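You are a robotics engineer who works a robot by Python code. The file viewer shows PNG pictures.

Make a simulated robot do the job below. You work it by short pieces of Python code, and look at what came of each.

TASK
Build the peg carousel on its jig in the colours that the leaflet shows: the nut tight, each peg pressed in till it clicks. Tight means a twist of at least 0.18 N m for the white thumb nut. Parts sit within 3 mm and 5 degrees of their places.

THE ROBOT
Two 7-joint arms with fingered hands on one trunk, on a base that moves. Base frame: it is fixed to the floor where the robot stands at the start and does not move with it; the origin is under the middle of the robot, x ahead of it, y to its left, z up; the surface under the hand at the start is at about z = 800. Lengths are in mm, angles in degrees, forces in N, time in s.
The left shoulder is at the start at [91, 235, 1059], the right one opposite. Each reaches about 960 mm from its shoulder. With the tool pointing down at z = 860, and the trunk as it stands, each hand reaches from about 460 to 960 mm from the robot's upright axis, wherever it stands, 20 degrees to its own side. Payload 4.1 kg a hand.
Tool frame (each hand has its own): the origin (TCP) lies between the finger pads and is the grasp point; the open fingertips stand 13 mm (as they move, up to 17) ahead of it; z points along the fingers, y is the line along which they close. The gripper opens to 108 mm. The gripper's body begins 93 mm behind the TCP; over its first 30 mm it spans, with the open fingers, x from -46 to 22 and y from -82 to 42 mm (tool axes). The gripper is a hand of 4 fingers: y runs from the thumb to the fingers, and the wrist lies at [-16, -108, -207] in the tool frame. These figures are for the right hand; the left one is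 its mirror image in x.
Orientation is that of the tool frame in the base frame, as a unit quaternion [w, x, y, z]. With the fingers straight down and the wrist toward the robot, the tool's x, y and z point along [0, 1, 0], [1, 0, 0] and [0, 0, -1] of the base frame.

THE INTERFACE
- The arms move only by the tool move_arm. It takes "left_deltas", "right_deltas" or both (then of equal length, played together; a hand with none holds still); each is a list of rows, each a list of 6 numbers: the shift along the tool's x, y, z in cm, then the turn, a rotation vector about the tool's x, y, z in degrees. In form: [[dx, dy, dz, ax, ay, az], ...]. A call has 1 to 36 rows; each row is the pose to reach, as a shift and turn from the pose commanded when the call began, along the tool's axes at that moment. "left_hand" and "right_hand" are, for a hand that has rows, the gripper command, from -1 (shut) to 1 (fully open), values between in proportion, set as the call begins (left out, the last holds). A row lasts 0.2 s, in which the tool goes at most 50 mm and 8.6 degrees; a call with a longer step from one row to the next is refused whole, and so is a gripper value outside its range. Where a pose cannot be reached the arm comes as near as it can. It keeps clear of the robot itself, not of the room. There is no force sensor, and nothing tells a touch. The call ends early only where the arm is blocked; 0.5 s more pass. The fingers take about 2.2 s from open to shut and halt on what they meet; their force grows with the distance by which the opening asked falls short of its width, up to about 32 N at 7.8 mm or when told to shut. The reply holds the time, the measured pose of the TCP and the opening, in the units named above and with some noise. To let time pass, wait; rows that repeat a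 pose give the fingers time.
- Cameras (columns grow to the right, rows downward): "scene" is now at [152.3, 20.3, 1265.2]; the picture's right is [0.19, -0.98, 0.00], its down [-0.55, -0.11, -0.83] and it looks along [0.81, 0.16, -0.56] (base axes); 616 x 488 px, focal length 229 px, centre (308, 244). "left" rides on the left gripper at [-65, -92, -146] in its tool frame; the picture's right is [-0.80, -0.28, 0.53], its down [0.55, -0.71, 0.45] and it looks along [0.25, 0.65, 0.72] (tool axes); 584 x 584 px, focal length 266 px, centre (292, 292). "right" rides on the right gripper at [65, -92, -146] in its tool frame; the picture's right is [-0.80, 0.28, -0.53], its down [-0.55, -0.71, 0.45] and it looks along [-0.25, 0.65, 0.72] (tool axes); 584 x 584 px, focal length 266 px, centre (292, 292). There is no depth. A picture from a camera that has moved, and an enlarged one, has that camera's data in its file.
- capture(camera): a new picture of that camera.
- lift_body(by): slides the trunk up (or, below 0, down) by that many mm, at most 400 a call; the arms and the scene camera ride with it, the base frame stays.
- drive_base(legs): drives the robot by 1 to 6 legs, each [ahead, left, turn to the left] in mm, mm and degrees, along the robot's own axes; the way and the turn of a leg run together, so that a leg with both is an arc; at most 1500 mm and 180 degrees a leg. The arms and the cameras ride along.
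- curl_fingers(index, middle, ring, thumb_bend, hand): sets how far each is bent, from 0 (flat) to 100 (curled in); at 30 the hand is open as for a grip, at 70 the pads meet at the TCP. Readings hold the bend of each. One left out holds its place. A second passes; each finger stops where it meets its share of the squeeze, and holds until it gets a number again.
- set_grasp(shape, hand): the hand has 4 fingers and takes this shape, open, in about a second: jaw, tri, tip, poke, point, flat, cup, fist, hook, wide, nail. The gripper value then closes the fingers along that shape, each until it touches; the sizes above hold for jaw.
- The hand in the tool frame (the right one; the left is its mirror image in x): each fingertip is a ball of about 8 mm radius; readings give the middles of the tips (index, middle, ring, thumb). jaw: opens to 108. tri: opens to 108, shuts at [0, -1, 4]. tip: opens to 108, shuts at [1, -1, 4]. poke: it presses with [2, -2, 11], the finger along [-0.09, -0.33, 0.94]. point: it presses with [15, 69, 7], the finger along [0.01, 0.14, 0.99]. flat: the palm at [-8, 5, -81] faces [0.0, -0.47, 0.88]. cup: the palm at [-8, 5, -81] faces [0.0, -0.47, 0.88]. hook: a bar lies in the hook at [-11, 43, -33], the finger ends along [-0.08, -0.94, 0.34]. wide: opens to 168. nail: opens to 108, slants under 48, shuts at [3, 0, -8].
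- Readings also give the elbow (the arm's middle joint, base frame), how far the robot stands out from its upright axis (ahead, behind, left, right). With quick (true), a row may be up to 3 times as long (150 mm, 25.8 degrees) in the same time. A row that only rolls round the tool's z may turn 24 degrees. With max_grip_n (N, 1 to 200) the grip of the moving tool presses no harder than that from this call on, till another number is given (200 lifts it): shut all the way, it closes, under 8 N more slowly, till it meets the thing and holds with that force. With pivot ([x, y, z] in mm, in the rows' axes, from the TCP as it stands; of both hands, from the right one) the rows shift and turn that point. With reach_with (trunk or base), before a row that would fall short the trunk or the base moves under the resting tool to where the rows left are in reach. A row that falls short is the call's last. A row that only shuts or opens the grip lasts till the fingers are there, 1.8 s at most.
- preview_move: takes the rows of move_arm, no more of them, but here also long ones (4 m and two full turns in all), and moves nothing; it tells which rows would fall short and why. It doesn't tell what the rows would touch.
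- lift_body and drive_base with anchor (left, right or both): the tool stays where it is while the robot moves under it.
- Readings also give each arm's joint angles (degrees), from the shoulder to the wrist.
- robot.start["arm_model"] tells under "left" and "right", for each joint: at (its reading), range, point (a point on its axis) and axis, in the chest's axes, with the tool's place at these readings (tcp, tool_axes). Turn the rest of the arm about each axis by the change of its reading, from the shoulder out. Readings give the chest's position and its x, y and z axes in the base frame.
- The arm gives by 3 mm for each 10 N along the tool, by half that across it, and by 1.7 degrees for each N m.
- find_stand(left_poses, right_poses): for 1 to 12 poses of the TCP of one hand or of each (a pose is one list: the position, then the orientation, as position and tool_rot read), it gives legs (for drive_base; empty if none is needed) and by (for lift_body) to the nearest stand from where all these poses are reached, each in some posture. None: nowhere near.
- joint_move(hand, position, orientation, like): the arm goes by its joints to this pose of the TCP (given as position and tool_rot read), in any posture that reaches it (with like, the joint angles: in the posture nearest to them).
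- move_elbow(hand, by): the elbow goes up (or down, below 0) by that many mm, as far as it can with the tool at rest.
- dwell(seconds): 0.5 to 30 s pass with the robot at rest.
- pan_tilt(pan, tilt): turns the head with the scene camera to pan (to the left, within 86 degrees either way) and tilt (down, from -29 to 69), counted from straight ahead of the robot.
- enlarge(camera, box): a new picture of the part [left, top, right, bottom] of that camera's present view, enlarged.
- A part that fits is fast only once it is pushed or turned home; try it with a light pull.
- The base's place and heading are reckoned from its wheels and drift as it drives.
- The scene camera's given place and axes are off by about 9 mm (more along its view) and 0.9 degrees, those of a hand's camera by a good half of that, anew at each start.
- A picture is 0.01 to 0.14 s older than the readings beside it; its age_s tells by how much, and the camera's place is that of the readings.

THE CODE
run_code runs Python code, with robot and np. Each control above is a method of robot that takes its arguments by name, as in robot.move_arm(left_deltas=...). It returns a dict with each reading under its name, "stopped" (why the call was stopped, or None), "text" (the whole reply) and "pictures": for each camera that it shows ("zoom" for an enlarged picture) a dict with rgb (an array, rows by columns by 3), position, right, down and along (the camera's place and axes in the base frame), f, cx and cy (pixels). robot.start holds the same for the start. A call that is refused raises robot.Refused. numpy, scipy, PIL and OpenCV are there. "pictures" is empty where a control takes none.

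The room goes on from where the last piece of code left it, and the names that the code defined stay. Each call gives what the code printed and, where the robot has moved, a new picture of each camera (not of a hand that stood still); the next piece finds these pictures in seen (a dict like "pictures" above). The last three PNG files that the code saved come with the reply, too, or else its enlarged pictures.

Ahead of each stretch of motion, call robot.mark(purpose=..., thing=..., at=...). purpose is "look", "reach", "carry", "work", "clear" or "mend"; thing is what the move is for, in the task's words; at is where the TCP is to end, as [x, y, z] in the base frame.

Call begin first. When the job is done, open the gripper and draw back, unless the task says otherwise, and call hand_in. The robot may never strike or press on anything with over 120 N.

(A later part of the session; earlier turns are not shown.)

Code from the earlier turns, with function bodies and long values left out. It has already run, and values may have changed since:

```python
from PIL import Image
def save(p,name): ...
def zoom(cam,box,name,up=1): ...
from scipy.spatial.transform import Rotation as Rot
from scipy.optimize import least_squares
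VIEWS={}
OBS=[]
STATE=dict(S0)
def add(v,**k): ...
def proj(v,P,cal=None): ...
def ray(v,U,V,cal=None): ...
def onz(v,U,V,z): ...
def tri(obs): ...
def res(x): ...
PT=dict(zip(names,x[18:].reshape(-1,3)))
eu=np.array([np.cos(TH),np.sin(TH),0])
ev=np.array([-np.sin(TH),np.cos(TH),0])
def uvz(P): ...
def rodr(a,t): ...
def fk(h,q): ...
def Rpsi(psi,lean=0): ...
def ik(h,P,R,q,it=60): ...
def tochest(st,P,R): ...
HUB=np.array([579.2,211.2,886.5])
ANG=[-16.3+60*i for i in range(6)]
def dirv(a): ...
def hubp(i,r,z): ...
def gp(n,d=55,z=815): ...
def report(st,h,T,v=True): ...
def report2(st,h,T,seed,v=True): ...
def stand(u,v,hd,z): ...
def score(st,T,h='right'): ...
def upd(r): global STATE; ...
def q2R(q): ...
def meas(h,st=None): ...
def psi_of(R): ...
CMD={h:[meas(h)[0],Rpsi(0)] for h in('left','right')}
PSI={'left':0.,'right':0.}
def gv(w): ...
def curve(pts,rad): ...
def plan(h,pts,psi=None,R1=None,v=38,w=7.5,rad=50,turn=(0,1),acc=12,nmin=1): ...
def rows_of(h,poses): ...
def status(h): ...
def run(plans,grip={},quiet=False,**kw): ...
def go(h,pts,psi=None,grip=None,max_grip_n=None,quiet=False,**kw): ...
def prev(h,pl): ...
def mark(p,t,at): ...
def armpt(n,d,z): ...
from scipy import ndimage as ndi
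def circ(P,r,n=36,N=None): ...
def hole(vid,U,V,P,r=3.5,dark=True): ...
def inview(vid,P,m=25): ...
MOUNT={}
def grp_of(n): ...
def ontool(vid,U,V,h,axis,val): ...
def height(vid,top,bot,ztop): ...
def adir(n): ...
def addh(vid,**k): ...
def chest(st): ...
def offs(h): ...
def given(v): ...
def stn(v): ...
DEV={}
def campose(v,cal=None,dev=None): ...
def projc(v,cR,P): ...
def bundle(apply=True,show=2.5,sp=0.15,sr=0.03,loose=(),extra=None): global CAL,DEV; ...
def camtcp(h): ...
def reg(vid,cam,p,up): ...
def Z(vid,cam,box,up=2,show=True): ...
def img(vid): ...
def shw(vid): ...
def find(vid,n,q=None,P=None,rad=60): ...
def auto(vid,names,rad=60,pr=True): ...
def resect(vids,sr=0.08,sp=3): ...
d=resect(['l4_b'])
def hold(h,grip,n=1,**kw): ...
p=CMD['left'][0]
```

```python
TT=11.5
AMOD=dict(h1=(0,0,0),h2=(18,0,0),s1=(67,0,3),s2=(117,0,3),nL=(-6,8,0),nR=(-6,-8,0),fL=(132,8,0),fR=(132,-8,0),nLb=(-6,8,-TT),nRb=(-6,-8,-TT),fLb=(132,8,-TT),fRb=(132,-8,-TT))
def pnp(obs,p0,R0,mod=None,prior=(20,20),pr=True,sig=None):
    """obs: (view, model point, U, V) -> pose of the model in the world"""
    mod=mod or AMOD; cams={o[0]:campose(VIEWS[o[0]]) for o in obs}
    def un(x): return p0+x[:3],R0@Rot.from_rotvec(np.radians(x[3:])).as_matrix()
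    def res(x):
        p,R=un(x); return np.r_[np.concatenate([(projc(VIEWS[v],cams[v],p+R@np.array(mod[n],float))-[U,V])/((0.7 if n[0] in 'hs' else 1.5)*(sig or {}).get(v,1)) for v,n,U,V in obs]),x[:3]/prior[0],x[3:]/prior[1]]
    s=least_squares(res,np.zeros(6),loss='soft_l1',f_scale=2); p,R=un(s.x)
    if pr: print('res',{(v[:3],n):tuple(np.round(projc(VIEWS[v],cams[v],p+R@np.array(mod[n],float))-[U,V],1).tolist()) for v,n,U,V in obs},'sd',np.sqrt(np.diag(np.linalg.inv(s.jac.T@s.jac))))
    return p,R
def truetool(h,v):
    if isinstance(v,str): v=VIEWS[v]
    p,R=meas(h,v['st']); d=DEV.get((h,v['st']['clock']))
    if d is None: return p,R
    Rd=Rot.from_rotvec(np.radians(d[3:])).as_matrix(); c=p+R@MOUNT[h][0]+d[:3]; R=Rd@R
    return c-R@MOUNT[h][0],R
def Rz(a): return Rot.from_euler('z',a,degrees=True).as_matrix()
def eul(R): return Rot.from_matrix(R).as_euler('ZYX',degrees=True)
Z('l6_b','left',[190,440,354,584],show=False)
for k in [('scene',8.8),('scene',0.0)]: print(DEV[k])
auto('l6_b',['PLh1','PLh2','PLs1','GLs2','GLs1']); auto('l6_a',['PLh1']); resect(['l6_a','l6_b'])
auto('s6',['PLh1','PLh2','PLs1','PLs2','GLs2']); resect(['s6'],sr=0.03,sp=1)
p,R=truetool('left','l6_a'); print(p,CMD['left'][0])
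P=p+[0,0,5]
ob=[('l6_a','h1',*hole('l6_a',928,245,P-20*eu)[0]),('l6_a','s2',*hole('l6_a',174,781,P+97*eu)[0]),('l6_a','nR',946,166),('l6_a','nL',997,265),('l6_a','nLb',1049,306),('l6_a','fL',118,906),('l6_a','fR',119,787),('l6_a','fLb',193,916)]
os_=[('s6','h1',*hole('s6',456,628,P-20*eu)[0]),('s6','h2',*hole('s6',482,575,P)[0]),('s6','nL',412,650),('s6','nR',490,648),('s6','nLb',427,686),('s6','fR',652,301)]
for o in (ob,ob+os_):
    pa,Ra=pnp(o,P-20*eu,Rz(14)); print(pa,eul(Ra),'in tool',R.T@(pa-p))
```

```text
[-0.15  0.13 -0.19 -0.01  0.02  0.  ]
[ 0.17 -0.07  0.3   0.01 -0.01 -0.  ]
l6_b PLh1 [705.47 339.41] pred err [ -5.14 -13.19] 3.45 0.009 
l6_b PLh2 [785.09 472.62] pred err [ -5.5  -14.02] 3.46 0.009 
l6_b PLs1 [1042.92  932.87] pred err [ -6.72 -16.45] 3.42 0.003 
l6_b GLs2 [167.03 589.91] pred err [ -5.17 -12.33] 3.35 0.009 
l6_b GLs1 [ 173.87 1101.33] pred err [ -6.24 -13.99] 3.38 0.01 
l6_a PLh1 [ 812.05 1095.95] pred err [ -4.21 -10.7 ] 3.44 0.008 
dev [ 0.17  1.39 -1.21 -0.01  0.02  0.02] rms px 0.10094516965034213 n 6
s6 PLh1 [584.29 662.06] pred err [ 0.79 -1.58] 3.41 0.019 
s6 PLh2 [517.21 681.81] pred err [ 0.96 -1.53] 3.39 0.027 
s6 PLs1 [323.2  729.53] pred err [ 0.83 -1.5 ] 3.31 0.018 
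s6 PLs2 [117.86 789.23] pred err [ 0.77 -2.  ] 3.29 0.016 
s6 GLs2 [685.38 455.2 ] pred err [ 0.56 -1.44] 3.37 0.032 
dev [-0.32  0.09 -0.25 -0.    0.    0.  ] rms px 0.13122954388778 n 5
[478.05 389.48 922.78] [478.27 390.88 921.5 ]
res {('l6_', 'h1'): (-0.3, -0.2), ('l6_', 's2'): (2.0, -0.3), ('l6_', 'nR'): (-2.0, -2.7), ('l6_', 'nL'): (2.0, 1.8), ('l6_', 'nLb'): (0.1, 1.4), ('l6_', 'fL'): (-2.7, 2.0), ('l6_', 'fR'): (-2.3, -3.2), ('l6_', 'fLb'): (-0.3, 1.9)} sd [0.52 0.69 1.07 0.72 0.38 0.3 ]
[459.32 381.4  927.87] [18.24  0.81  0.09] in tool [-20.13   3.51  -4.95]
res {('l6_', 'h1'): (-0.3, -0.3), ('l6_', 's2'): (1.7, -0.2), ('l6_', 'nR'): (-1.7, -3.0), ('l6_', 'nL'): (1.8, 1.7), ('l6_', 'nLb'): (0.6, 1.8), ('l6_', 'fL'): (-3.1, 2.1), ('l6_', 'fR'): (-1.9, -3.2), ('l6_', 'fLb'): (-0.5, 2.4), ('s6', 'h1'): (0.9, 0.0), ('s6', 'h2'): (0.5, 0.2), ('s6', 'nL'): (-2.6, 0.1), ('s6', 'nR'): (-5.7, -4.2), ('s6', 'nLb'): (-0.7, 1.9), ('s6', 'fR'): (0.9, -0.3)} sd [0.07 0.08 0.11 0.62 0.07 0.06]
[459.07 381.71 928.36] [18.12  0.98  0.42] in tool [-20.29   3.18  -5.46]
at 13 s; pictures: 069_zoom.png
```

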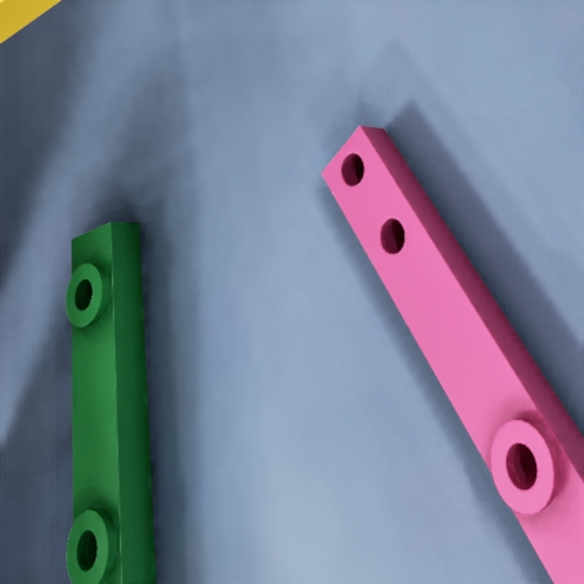

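```python
def fit_hub():
    global HUB,ANG,ZPIN
    N=[(i,k) for i in range(6) for k in 'io']; P=np.array([PT['p%d%s'%a] for a in N])
    f=lambda x:np.array([x[:2]+(23 if k=='i' else 41)*dirv(x[2]+60*i)[:2] for i,k in N]).ravel()-P[:,:2].ravel()
    s=least_squares(f,[580,211,-16]); ZPIN=P[:,2].mean(); HUB=np.r_[s.x[:2],ZPIN-10.5]; ANG=[s.x[2]+60*i for i in range(6)]
    print('hub',HUB,ANG[0],ZPIN,'rms',np.sqrt(np.mean(s.fun**2)))
fit_hub()
# the part's pose relative to the commanded tool pose
def grasp_rel(h,pa,Ra): p,R=CMD[h]; return R.T@(pa-p),R.T@Ra
def tool_for(rel,pa,Ra): R=Ra@rel[1].T; return pa-R@rel[0],R
def near(a,ref): return ref+(a-ref+180)%360-180
REL=grasp_rel('left',pa,Ra)
tp,tR=tool_for(REL,hubp(1,23,ZPIN+TT+4),Rz(ANG[1])); print(tp,psi_of(tR),eul(tR))
pl=plan('left',[np.r_[tp[:2],932],tp],near(psi_of(tR),PSI['left']),tR,turn=(0,0.85),rad=20,v=32,acc=8); prev('left',pl)
run({'left':pl})
Z('l7_a','left',[250,250,400,400])
Z('s7','scene',[232,228,310,290])
Z('r7','right',[0,150,97,247])
```

```text
hub [581.84 211.06 886.11] -16.204252916530105 896.6075009590314 rms 0.09403324488827179
[611.89 243.61 905.59] -50.17798252099318 [ 39.85  -1.   176.64]
11 rows; every row is in reach
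left fingertips at the last pose, as now bent (base frame): [[614.0, 225.0, 903.0], [627.0, 237.0, 905.0], [625.0, 265.0, 978.0], [603.0, 251.0, 904.0]]
left t 16.2 at [609.7 242.9 907.2] off [-2.19 -0.71  1.61] rot off [ 0.13 -0.17 -0.05] w 16.6 q [ 45.  63. -23. 121.  81. -76.   7.] stop None
at 16 s; pictures: scene, left, l7_a.png, s7.png, r7.png
```

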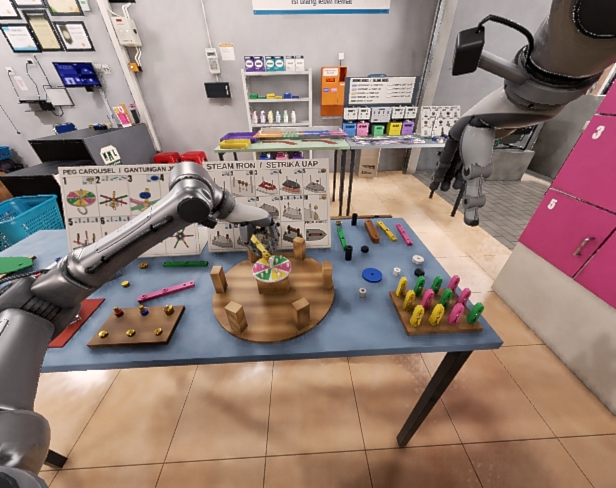

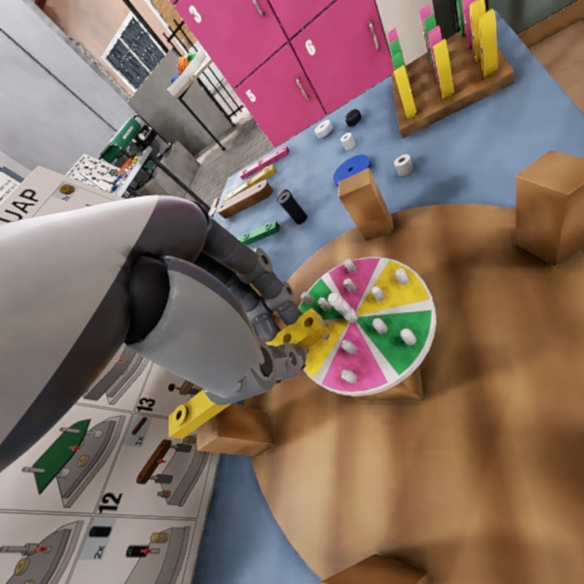

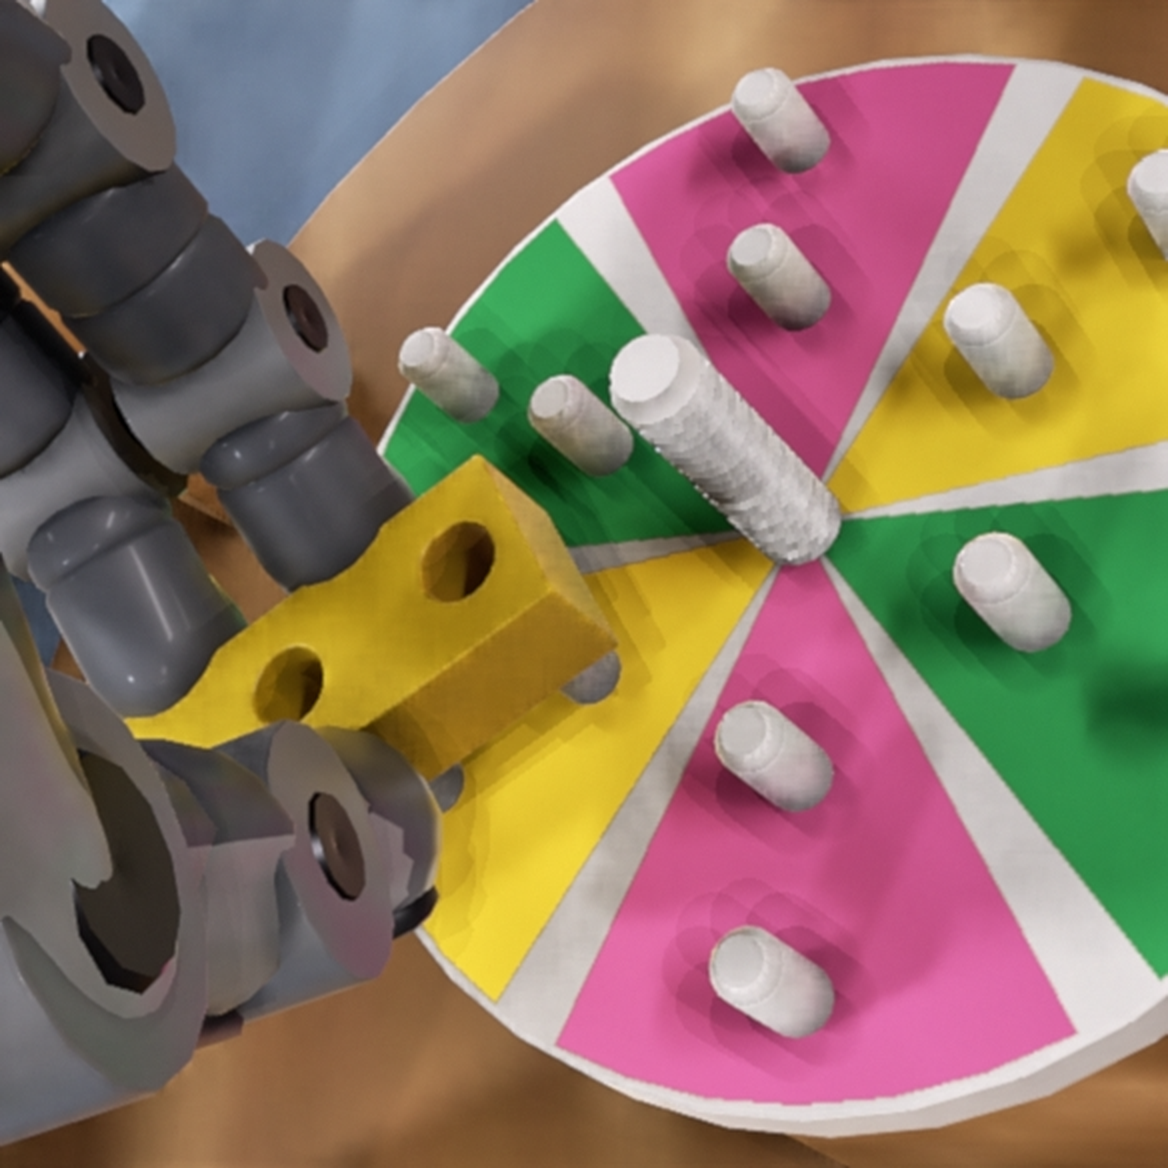

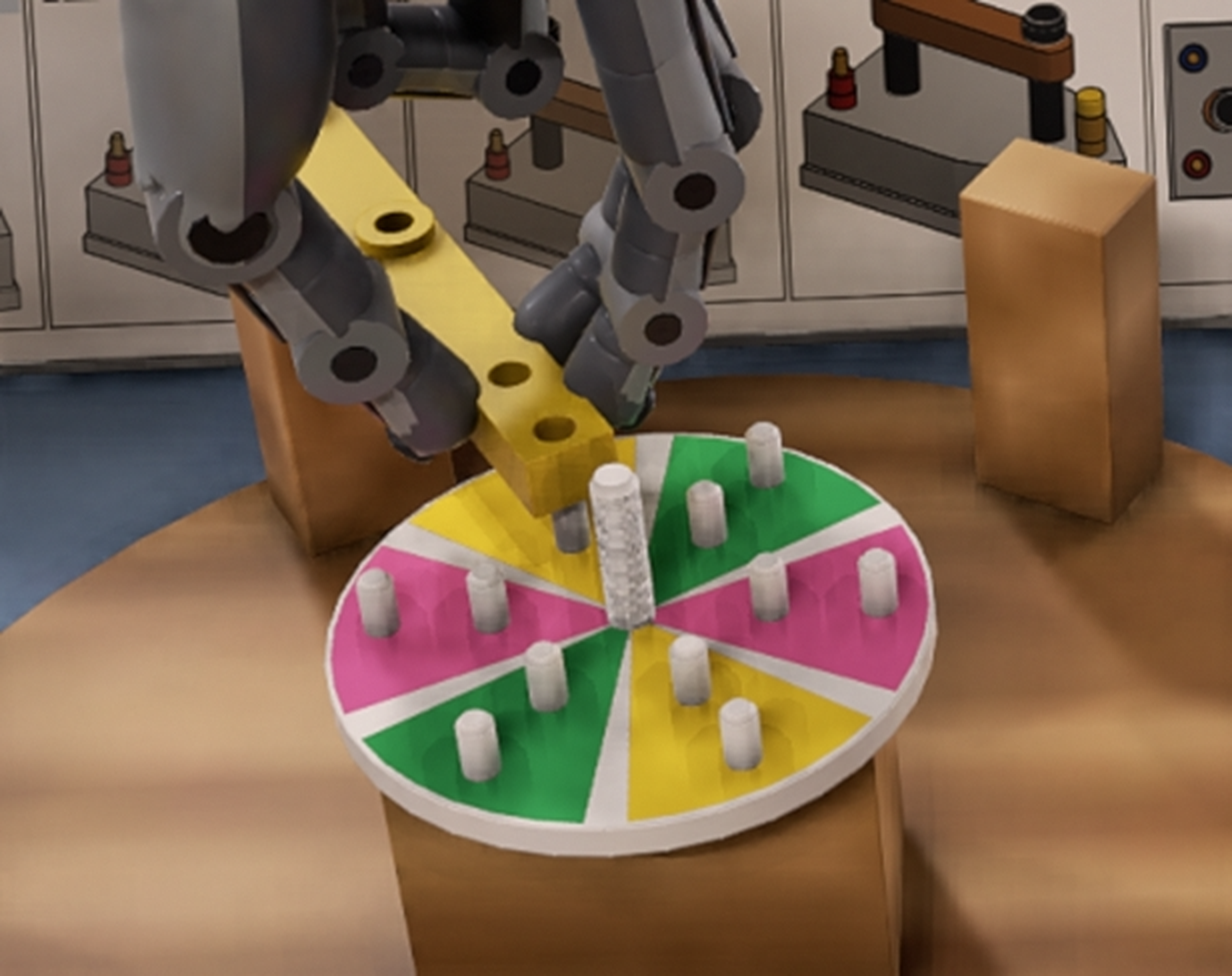

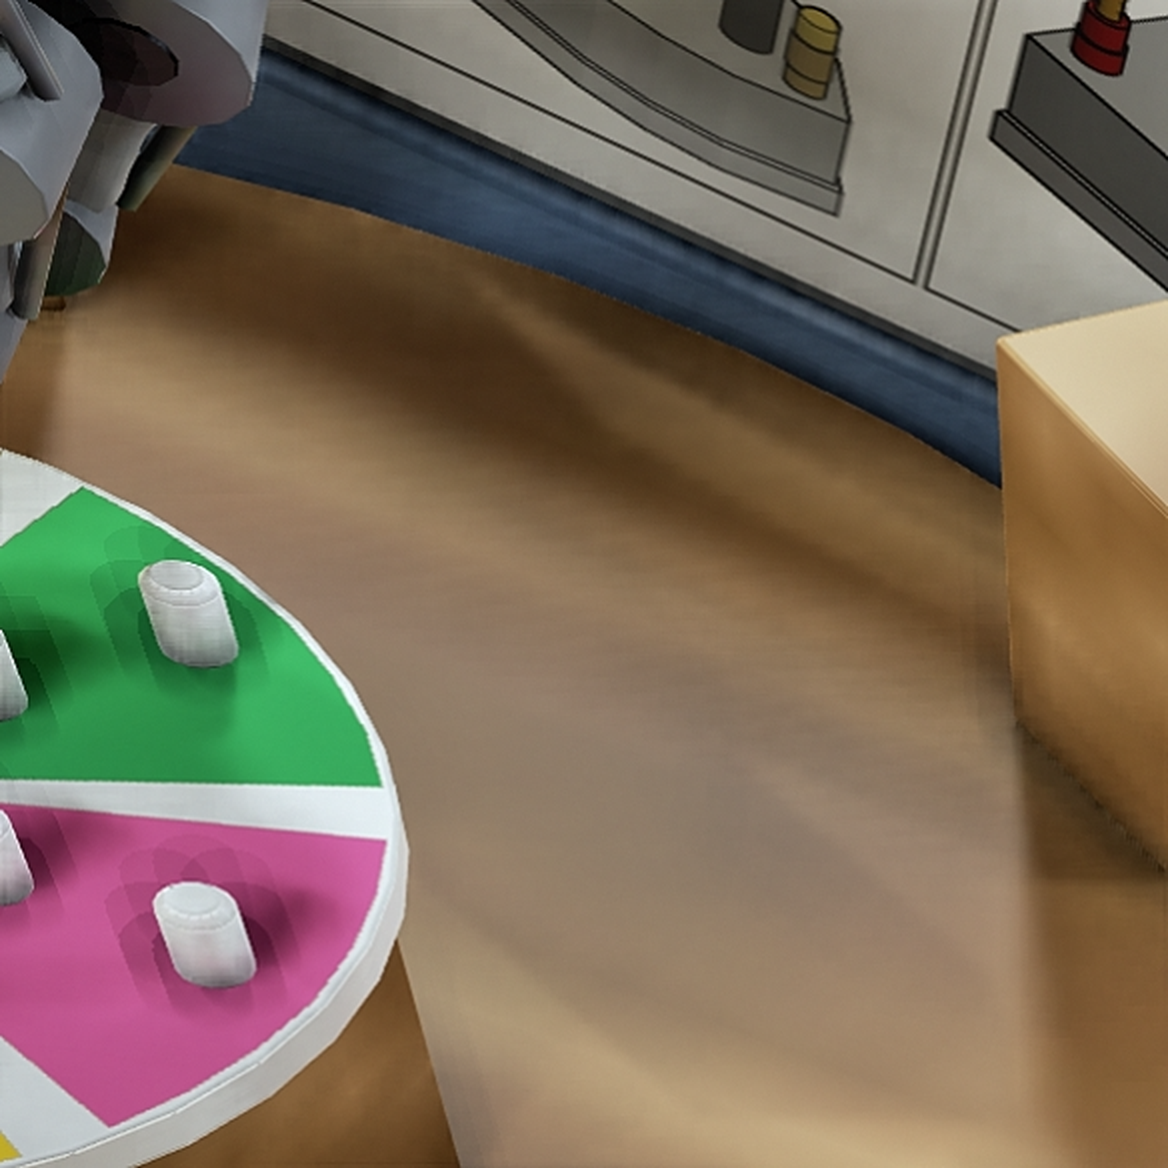

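```python
add('l7_a',p0o=(422,349),p0i=(552,399),p5o=(757,90),p5i=(752,247),p4i=(973,310),p3i=(984,562),p2i=(744,730),p2o=(738,960),stud=(648,371),
  c0a=(556,219),c5b=(611,180),c5a=(1015,64),c4b=(1084,78),c3a=(1160,979),c2b=(1076,1033),c2a=(556,1045),c1b=(496,1000))
add('s7',p0o=(763,429),p0i=(704,487),p5i=(768,560),p5o=(877,555),p4i=(688,643),p4o=(739,706),p3i=(544,649),p3o=(475,718),p2i=(486,568),p2o=(374,575),stud=(614,474),
  c0b=(674,436),c0a=(879,501),c5b=(901,526),c5a=(895,689),c4b=(870,716),c4a=(629,820),c3b=(583,822),c3a=(362,739),c2b=(345,713),c2a=(381,546),c1b=(411,523))
add('l_hub',c0b=(246,291),c0a=(585,204),c5b=(648,212),c5a=(990,406),c4b=(1026,456),c4a=(985,771),c3b=(940,810),c3a=(535,877),c2b=(468,860),c2a=(173,635),c1b=(152,589),c1a=(211,323))
add('r7',c0b=(83,487),c0a=(383,786),c5b=(386,841),c5a=(109,1126),p0o=(177,576),p5o=(193,900))
PT['c1a']=onz('l_hub',211,323,886)
_g=grp_of
def grp_of(n): return 'hubtop' if n[0]=='c' and n[1].isdigit() else _g(n)
def extra(P):
    cx=lambda n:complex(*P[n][:2]); e=np.exp(-1j*np.pi/3*np.arange(6))
    pi=np.array([cx('p%di'%i) for i in range(6)]); po=np.array([cx('p%do'%i) for i in range(6)]); c=(pi.mean()+po.mean())/2
    d=((po-c)*e).mean(); d/=abs(d); r=list((pi-c)*e/d-23)+list((po-c)*e/d-41)+[cx('stud')-c]
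    a=np.array([cx('c%da'%i) for i in range(6)]); b=np.array([cx('c%db'%i) for i in range(6)])
    w=np.r_[np.conj((a-c)*e/d),(b-c)*e/d]; r+=list(w-w.mean())
    for A in('YL','PL','GL','GR','YR','PR'):
        d=cx(A+'s2')-cx(A+'s1'); d/=abs(d)
        r+=[(cx(A+k)-cx(A+'s1'))/d-L for k,L in(('s2',50),('h2',-49),('h1',-67)) if A+k in P]
    r=np.array(r); return np.r_[r.real,r.imag]/0.04
for n,q in dict(GLh1=(664,207),GLh2=(714,206)).items(): PT[n]=onz('s_l',*q,817.2)
for k,c in {5.1:((475.7,383.82,915),Rpsi(-75.8)),6.9:((479.62,385.23,849.0),Rpsi(-75.7845,-3)),8.8:((479.69,385.05,812.7),Rpsi(-75.78,-3))}.items():
    for v in VIEWS.values():
        if v['st']['clock']==k: v['cmd']={'left':[np.array(c[0]),c[1]]}
bundle(True,3.2,sp=0.9,sr=0.08,extra=extra); fit_hub()
print([(n,round(np.linalg.norm((PT[n]-HUB)[:2]),2)) for n in('c0a','c2b')],PT['stud'])
for n in('l1_a','l2_a','l3_a','l4_b','l6_a','l7_a'):
    p,R=truetool('left',n); v=VIEWS[n]
    if 'cmd' in v: print(n,p-v['cmd']['left'][0],np.degrees(Rot.from_matrix(R@v['cmd']['left'][1].T).as_rotvec()))
```

```text
B cost 87.1 n 404
[[-6.42 -9.92 -5.67 -0.61 -0.42  0.65  1.66  2.21  1.9   0.06  0.15  0.11]
 [ 0.92  1.73  3.19  0.17 -0.   -0.03  1.5   1.35  1.96  0.1   0.09  0.12]
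 [ 1.51 -0.19  3.75 -0.22 -0.05 -0.05  1.69  1.61  2.31  0.12  0.11  0.14]]
{'h': 818.2, 's': 821.28, 'post': 886.85, 'hubtop': 886.97, 'pin': 897.65}
   ('left', 0.0) [-0.43  0.16 -0.42 -0.07 -0.05 -0.02]
   ('left', 5.1) [-0.53  0.08  0.17  0.07 -0.04  0.04]
   ('left', 6.9) [ 0.31  0.22  0.44  0.01 -0.02  0.03]
   ('left', 8.8) [-0.39 -1.17  0.53 -0.01  0.   -0.04]
   ('left', 10.5) [ 0.33 -0.04 -0.03  0.   -0.   -0.04]
   ('left', 13.5) [-0.05  1.08 -0.87  0.01  0.03  0.03]
   ('left', 16.2) [ 0.56 -0.42 -0.07 -0.   -0.03 -0.02]
   ('right', 0.0) [ 0.01  0.09 -0.03  0.01  0.03 -0.01]
   ('right', 16.2) [ 0.15 -0.23 -0.02 -0.02 -0.02  0.01]
   ('scene', 0.0) [ 0.72 -0.03  0.17  0.01  0.02  0.  ]
   ('scene', 8.8) [ 0.16  0.06 -0.35 -0.01  0.02  0.01]
   ('scene', 13.5) [-0.04  0.09 -0.26 -0.02  0.02  0.01]
   ('scene', 16.2) [-0.83  0.06  0.71  0.03 -0.04 -0.02]
   s_jig b0c [-1.42  3.4 ]
   s_jig b0d [3.07 1.35]
   s_jig b5d [ 3.39 -0.81]
   l_hub c4b [-3.87 -1.13]
   s7 p2i [-1.35  3.16]
hub [581.41 211.67 887.15] -16.206293606467476 897.6492975652028 rms 0.006053562176923981
[('c0a', np.float64(48.98)), ('c2b', np.float64(49.0))] [581.4  211.67 916.39]
l1_a [-0.99 -1.21  1.03] [-0.03 -0.16  0.09]
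l2_a [ 0.08 -1.73  1.25] [ 0.02 -0.11 -0.04]
l3_a [-0.45 -2.72  1.65] [ 0.11 -0.07 -0.01]
l4_b [-1.41 -2.14  2.87] [ 0.12 -0.07  0.04]
l6_a [-0.43 -1.62  1.57] [ 0.13 -0.05 -0.  ]
l7_a [-1.56 -1.17  1.61] [ 0.13 -0.2  -0.06]
at 16 s; pictures: none, as the robot has not moved
```

```python
HUB[2]=886.97
for k in('nL','nR','fL','fR','nLb','nRb','fLb','fRb'): AMOD[k]=(AMOD[k][0],7.8*np.sign(AMOD[k][1]),AMOD[k][2])
def armobs(vids,pa,Ra,names=('h1','h2','s1','s2'),rad=24):
    out=[]
    for v in vids:
        for n in names:
            P=pa+Ra@np.array(AMOD[n],float)
            if inview(v,P):
                c,r,e=find(v,n,P=P,rad=rad); ok=e<0.03 and 3.1<r<3.75
                print(v,n,c,c-proj(v,P),round(r,2),round(e,3),'' if ok else 'REJECT')
                if ok: out.append((v,n,*c))
    return out
def held(h,rel): p,R=CMD[h]; return p+R@rel[0],R@rel[1]
def armerr(i,pa,Ra):
    Rt=Rz(ANG[i]); t=hubp(i,23,HUB[2]+TT)
    print('h1 bottom err (radial, side, height)',Rt.T@(pa+Ra@[0,0,-TT]-t+[0,0,TT]),'h2',Rt.T@(pa+Ra@[18,0,-TT]-hubp(i,41,HUB[2])),'yaw,pitch,roll',eul(Rt.T@Ra))
Z('l7_b','left',[140,360,240,460],show=False)
pa,Ra=held('left',REL)
ob=armobs(['l7_a','l7_b','s7'],pa,Ra)+[('l7_a','nR',479,455),('l7_a','nL',551,589),('l7_a','nLb',618,644)]
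pa,Ra=pnp(ob,pa,Ra); armerr(1,pa,Ra)
pa2,Ra2=pnp([o for o in ob if o[0][0]=='l'],pa,Ra); armerr(1,pa2,Ra2)
```

```text
l7_a h1 [457.85 561.72] [12.07  6.98] 3.56 0.01 
l7_a h2 [288.51 687.45] [8.51 9.3 ] 3.58 0.008 
l7_b s1 [1079.75  141.76] [ 36.21 -42.68] 3.76 0.247 REJECT
l7_b s2 [454.33 644.13] [-15.45  30.4 ] 3.49 0.004 
s7 h1 [554.56 429.11] [-6.88  5.83] 3.55 0.015 
s7 h2 [509.51 374.37] [-7.7   4.75] 3.61 0.01 
s7 s1 [394.05 222.36] [-9.11  2.14] 3.39 0.013 
s7 s2 [312.98 120.06] [12.41 23.73] 3.24 0.272 REJECT
res {('l7_', 'h1'): (-0.5, 0.9), ('l7_', 'h2'): (0.7, -0.3), ('l7_', 's2'): (0.2, -0.1), ('s7', 'h1'): (1.0, -1.0), ('s7', 'h2'): (0.6, -0.9), ('s7', 's1'): (-1.1, -1.1), ('l7_', 'nR'): (0.9, 0.5), ('l7_', 'nL'): (1.4, -0.1), ('l7_', 'nLb'): (0.4, 0.2)} sd [0.11 0.05 0.14 0.84 0.06 0.06]
h1 bottom err (radial, side, height) [-0.51  0.55 13.56] h2 [-0.52  0.74 13.83] yaw,pitch,roll [ 0.61 -0.85 -0.31]
res {('l7_', 'h1'): (-0.8, 0.5), ('l7_', 'h2'): (0.2, -0.4), ('l7_', 's2'): (0.0, 0.0), ('l7_', 'nR'): (0.8, -0.2), ('l7_', 'nL'): (1.1, -0.5), ('l7_', 'nLb'): (0.7, 0.0)} sd [0.43 0.19 0.55 0.83 0.21 0.16]
h1 bottom err (radial, side, height) [-0.66  0.83 13.97] h2 [-0.66  0.99 14.18] yaw,pitch,roll [ 0.51 -0.69 -0.23]
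at 16 s; pictures: 076_zoom.png
```

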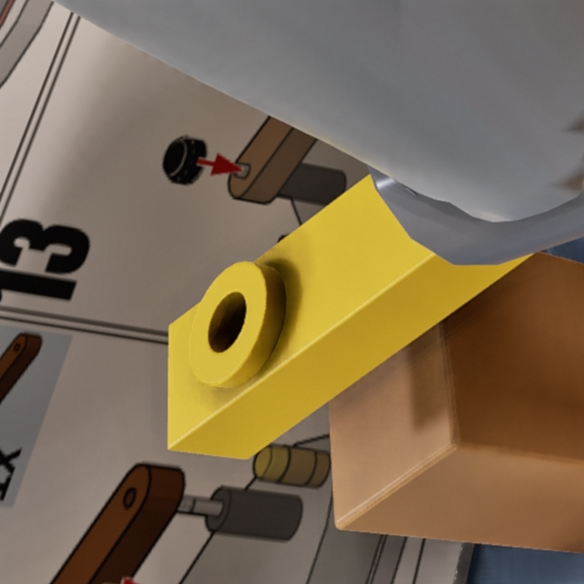

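```python
REL=grasp_rel('left',pa,Ra)
def seat(h,rel,i,hs,**kw):
    poses=[tool_for(rel,hubp(i,23,HUB[2]+TT+z),Rz(ANG[i])) for z in hs]
    return run({h:(poses,near(psi_of(poses[-1][1]),PSI[h]))},**kw)
seat('left',REL,1,[12.6,11.5,9.5,6.5,3.5,1,-0.5])
Z('l8_a','left',[250,250,400,400])
Z('s8','scene',[232,228,310,290])
```

```text
left t 18.1 at [611.1 241.9 893.6] off [-1.78 -1.54  2.39] rot off [ 0.08  0.18 -0.09] w 16.6 q [ 44.  62. -24. 120.  81. -75.   6.] stop None
at 18 s; pictures: scene, left, l8_a.png, s8.png
```

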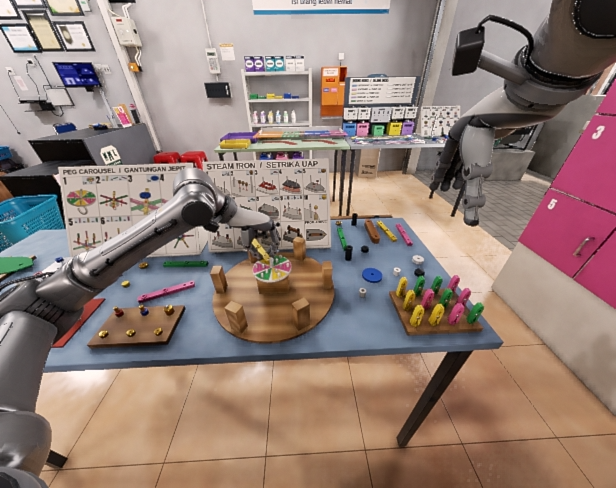

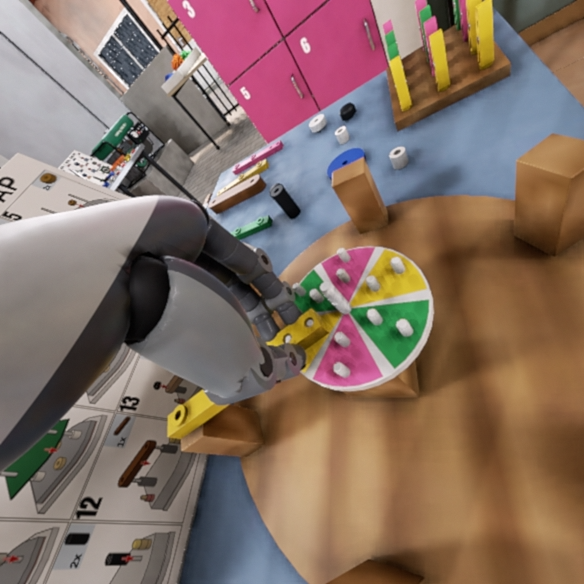

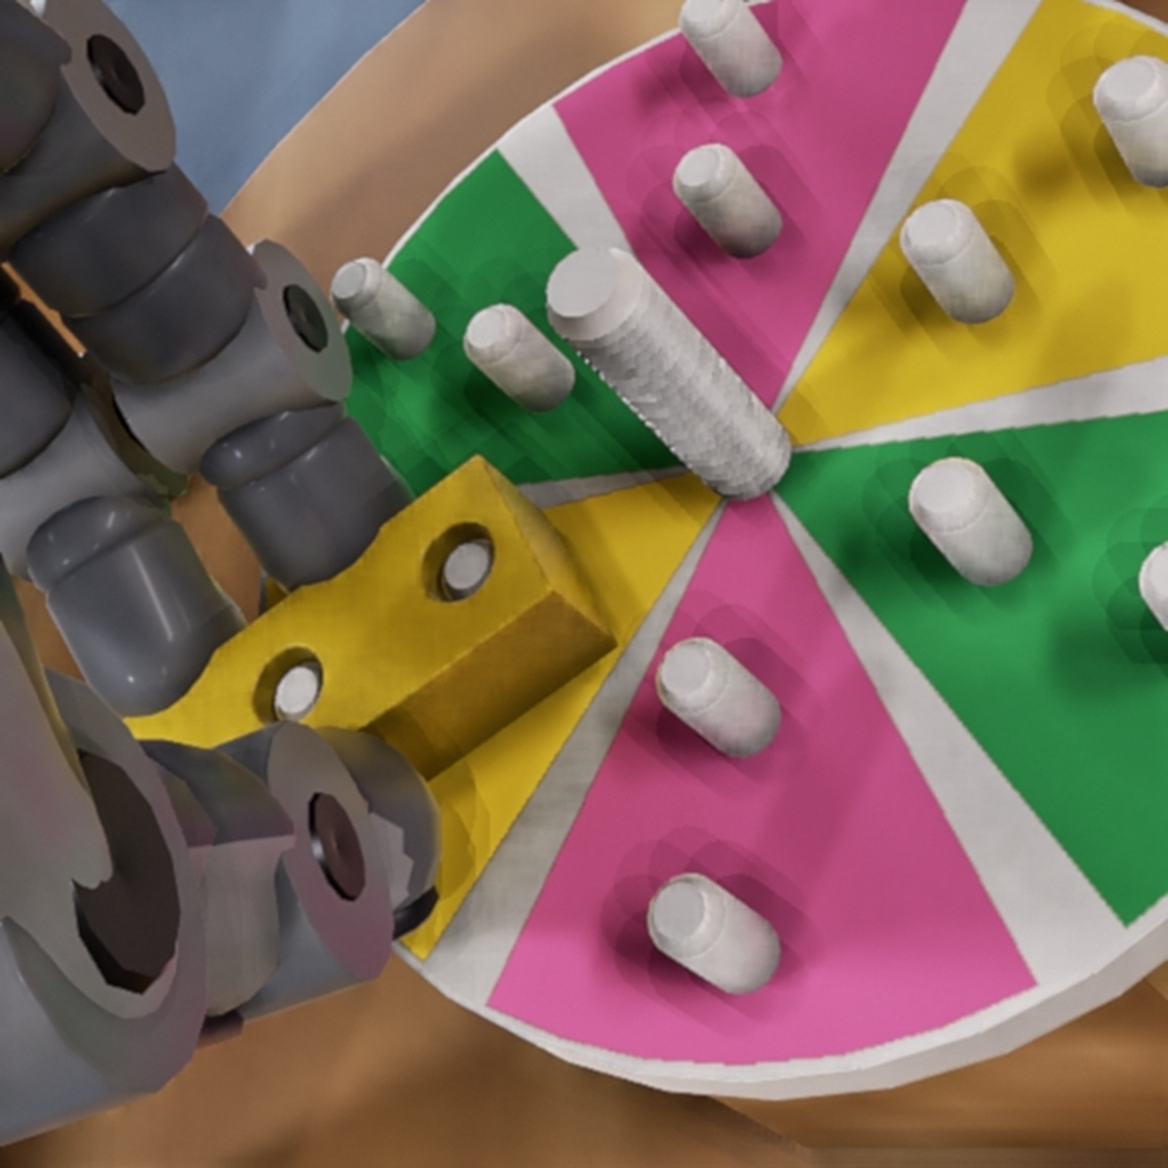

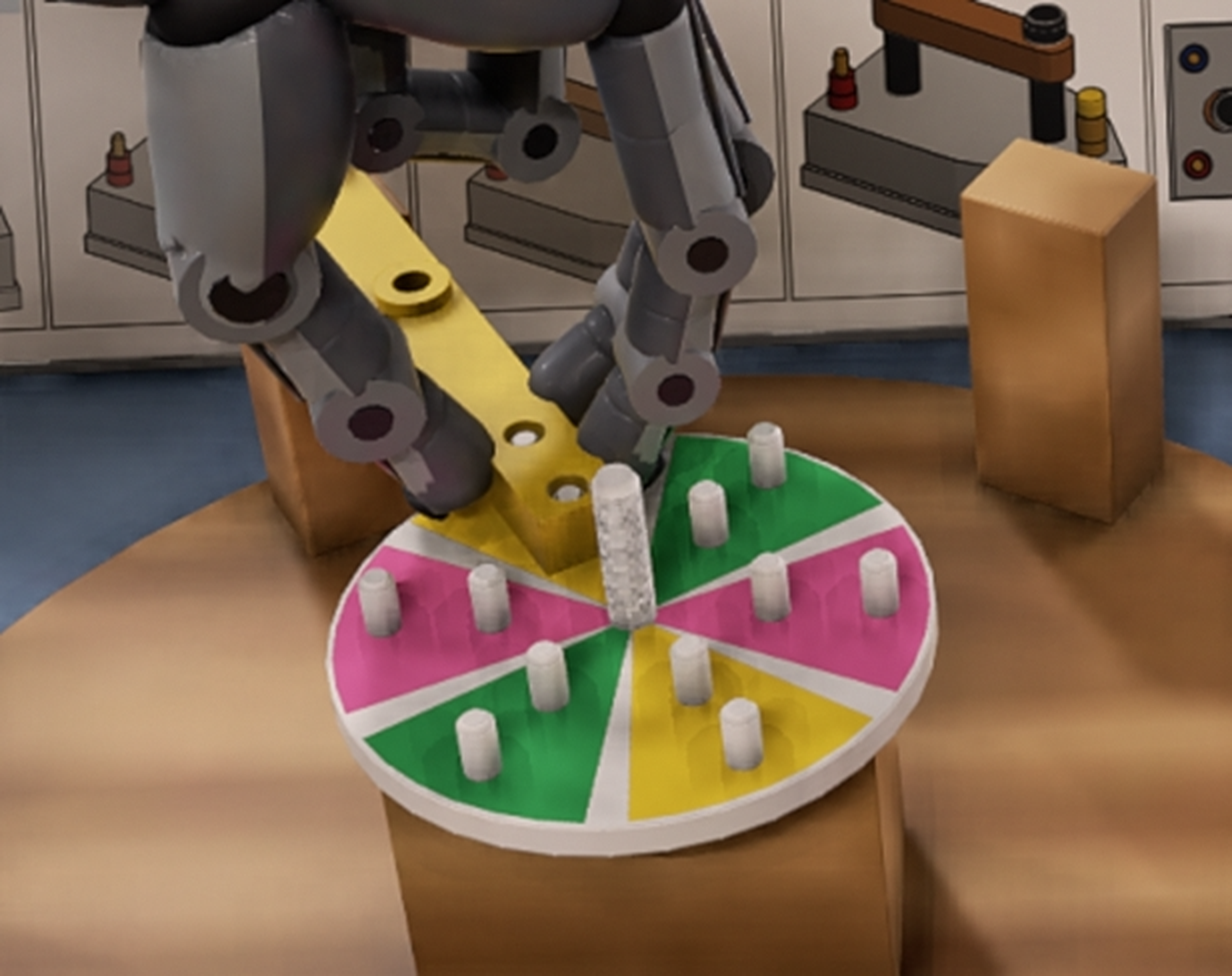

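```python
DEV[stn(VIEWS['s8'])]=DEV[('scene',16.2)]
P=hubp(1,90,HUB[2]+TT+3); c,r,e=find('s8','s1',P=P,rad=16); print('s1 seated err px',c-proj('s8',P),r,e)
mark('clear','yellow arm',CMD['left'][0]+[0,0,40])
hold('left',gv(32))
psi=adir('PL')-90; G=armpt('PL',52,845); print(psi,G)
OFFL=np.array([-0.6,-1.6,1.4])
p=CMD['left'][0]
pl=plan('left',[p+[0,0,62],np.r_[G[:2]-OFFL[:2],950],G-OFFL],psi,Rpsi(psi,-3),turn=(0.15,0.8),rad=45); prev('left',pl)
mark('reach','pink arm',armpt('PL',52,812))
run({'left':pl})
Z('l9_a','left',[230,220,440,430])
```

```text
s1 seated err px [ 1.32 -2.6 ] 3.330770446864194 0.01060636817040328
left t 19.8 at [611.1 241.8 893.2] off [-1.78 -1.64  1.99] rot off [ 0.08  0.18 -0.09] w 34.6 q [ 44.  62. -24. 120.  81. -75.   6.] stop None
[[-9.7, 24.9, 4.8], [10.1, 22.9, 4.0], [26.8, -8.0, -60.2], [2.5, -25.8, 2.6]] [58.0, 59.0, 95.0, 57.0]
36.861383460652576 [520.32 490.82 845.  ]
19 rows; every row is in reach
left fingertips at the last pose, as now bent (base frame): [[545.0, 498.0, 842.0], [533.0, 513.0, 842.0], [495.0, 506.0, 904.0], [499.0, 478.0, 840.0]]
left t 24.1 at [521.  491.3 843.8] off [ 0.08 -1.12  0.2 ] rot off [ 0.19 -0.01  0.17] w 32.8 q [  9.  82. -11. 133.  43. -88.  84.] stop None
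at 24 s; pictures: scene, left, l9_a.png
```

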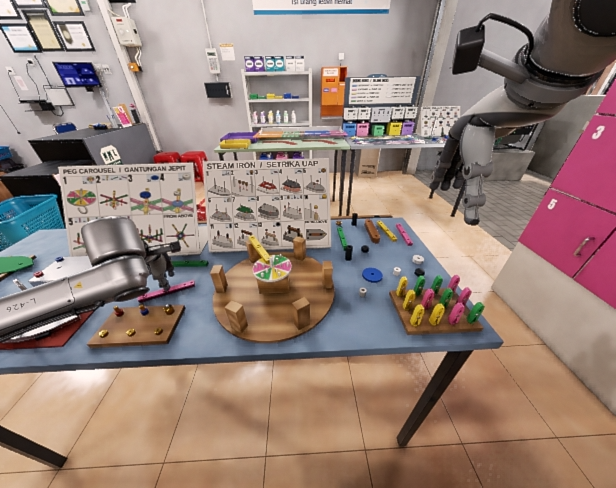

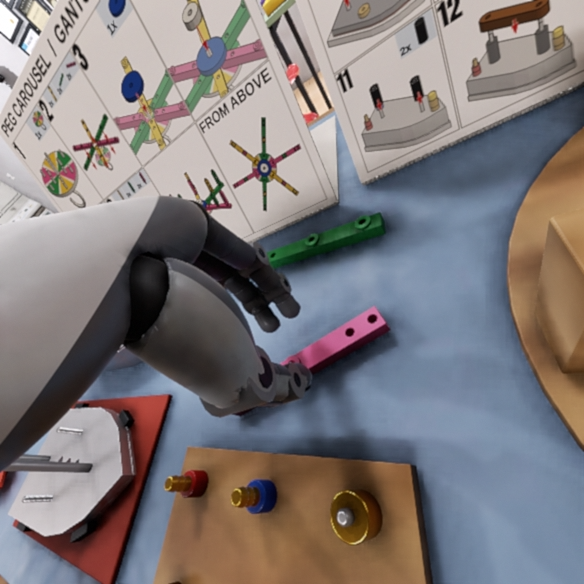

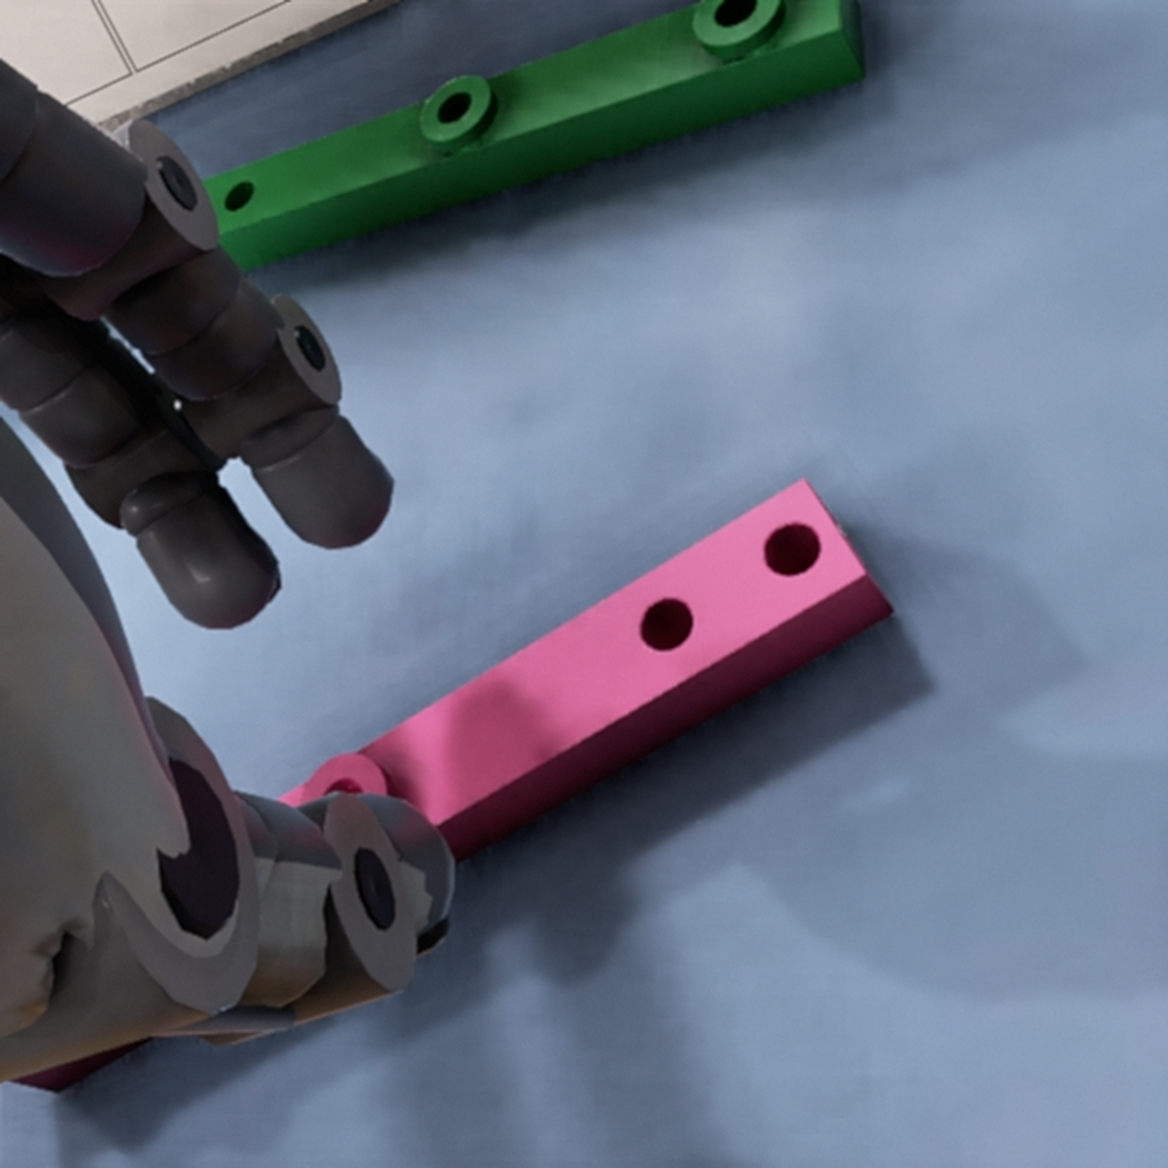

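```python
auto('l9_a',['PLh1','PLh2','GLh2','GLs1']); resect(['l9_a'])
def trueoff(h,v):
    p,R=truetool(h,v); c=VIEWS[v]['cmd'][h]; return p-c[0]
o=trueoff('left','l9_a'); print('true-cmd',o)
def grasp_pose(n,d,side,h,ztop=5.2,dyaw=None):
    dyaw=(-3.9 if h=='left' else 3.9) if dyaw is None else dyaw
    psi=near(adir(n)+side*90+dyaw,PSI[h]); R=Rpsi(psi,-3); P=armpt(n,d,PT[n+'s1'][2]-3.05)
    return P-R@np.array([0,1.8,-ztop]),psi,R
G,psi,R=grasp_pose('PL',52,-1,'left'); print(G,psi)
G=G-o
go('left',[G+[0,0,16],G],psi,R1=R,v=12,acc=4,turn=(0,0.5),rad=8)
hold('left',-1,max_grip_n=20)
REL=grasp_rel('left',armpt('PL',0,818.2),Rz(adir('PL')))
tp,tR=tool_for(REL,hubp(2,23,ZPIN+TT+5),Rz(ANG[2])); print(tp,psi_of(tR))
p=CMD['left'][0]
pl=plan('left',[p+[0,0,125],np.r_[tp[:2],937],tp],near(psi_of(tR),PSI['left']),tR,turn=(0.2,0.85),rad=35,v=32,acc=8); prev('left',pl)
```

```text
l9_a PLh1 [791.97 549.54] pred err [ 1.79 -9.29] 3.48 0.006 
l9_a PLh2 [666.55 624.66] pred err [ 1.88 -8.96] 3.48 0.005 
l9_a GLh2 [239.34 196.13] pred err [ 1.28 -4.9 ] 3.35 0.018 
l9_a GLs1 [454.4  107.92] pred err [ 0.86 -5.7 ] 3.25 0.013 
dev [-1.18  0.13 -0.2   0.01  0.   -0.04] rms px 0.14598441163428755 n 4
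true-cmd [-1.02 -1.01  0.01]
[519.04 489.99 812.95] 32.96138346065257
left t 25.7 at [519.9 490.  815. ] off [-0.16 -1.01  2.06] rot off [-0.13  0.01 -0.09] w 32.8 q [  5.  81. -12. 133.  39. -83.  80.] stop None
left t 27.2 at [520.  490.1 815. ] off [-0.06 -0.91  2.06] rot off [-0.13  0.01 -0.09] w 14.7 q [  5.  81. -12. 133.  39. -83.  80.] stop None
[[-9.3, 12.8, 3.8], [9.6, 11.8, 3.9], [27.5, -7.0, -62.2], [0.3, -15.0, 2.1]] [67.0, 67.0, 96.0, 64.0]
[563.36 284.77 908.89] 9.893706393532511
15 rows; every row is in reach
left fingertips at the last pose, as now bent (base frame): [[577.0, 277.0, 907.0], [573.0, 295.0, 907.0], [548.0, 308.0, 972.0], [548.0, 281.0, 907.0]]
at 27 s; pictures: scene, left
```

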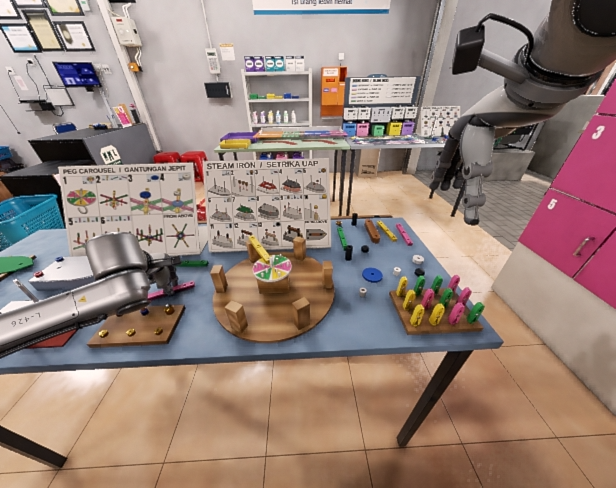

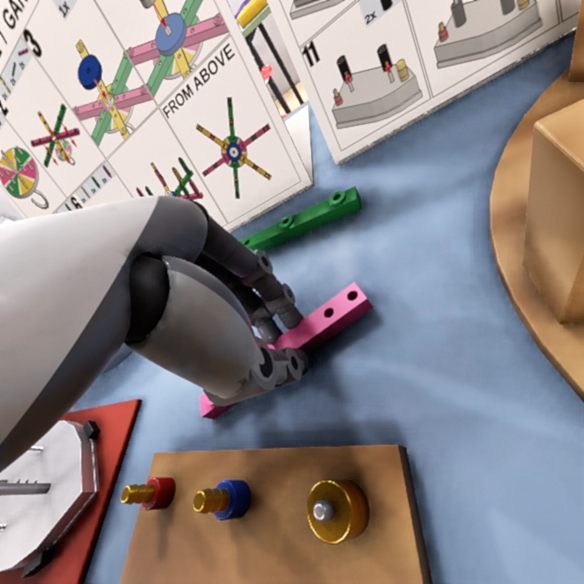

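```python
Z('l10_a','left',[185,240,385,440])
Z('l10_g','left',[230,160,380,310],show=False)
auto('l10_g',['GLh2','GLs1','GLs2']); resect(['l10_g']); print(trueoff('left','l10_g'))
for n in('PLh1','PLh2'):
    c,r,e=find('l10_a',n); print(n,c,onz('l10_a',*c,PT[n][2])-PT[n])
```

```text
l10_g GLh2 [132.91 641.73] pred err [ -3.51 -13.28] 3.42 0.015 
l10_g GLs1 [435.14 476.83] pred err [ -5.9  -15.82] 3.27 0.014 
l10_g GLs2 [832.14 290.31] pred err [ -7.72 -18.24] 3.34 0.014 
dev [-1.89 -0.74 -1.08  0.09  0.02 -0.05] rms px 0.42152936316309514 n 3
[-1.9  -1.48  1.12]
PLh1 [977.65 324.66] [-2.6  -1.59  0.  ]
PLh2 [839.68 425.27] [-2.79 -1.61  0.  ]
at 27 s; pictures: l10_a.png
```

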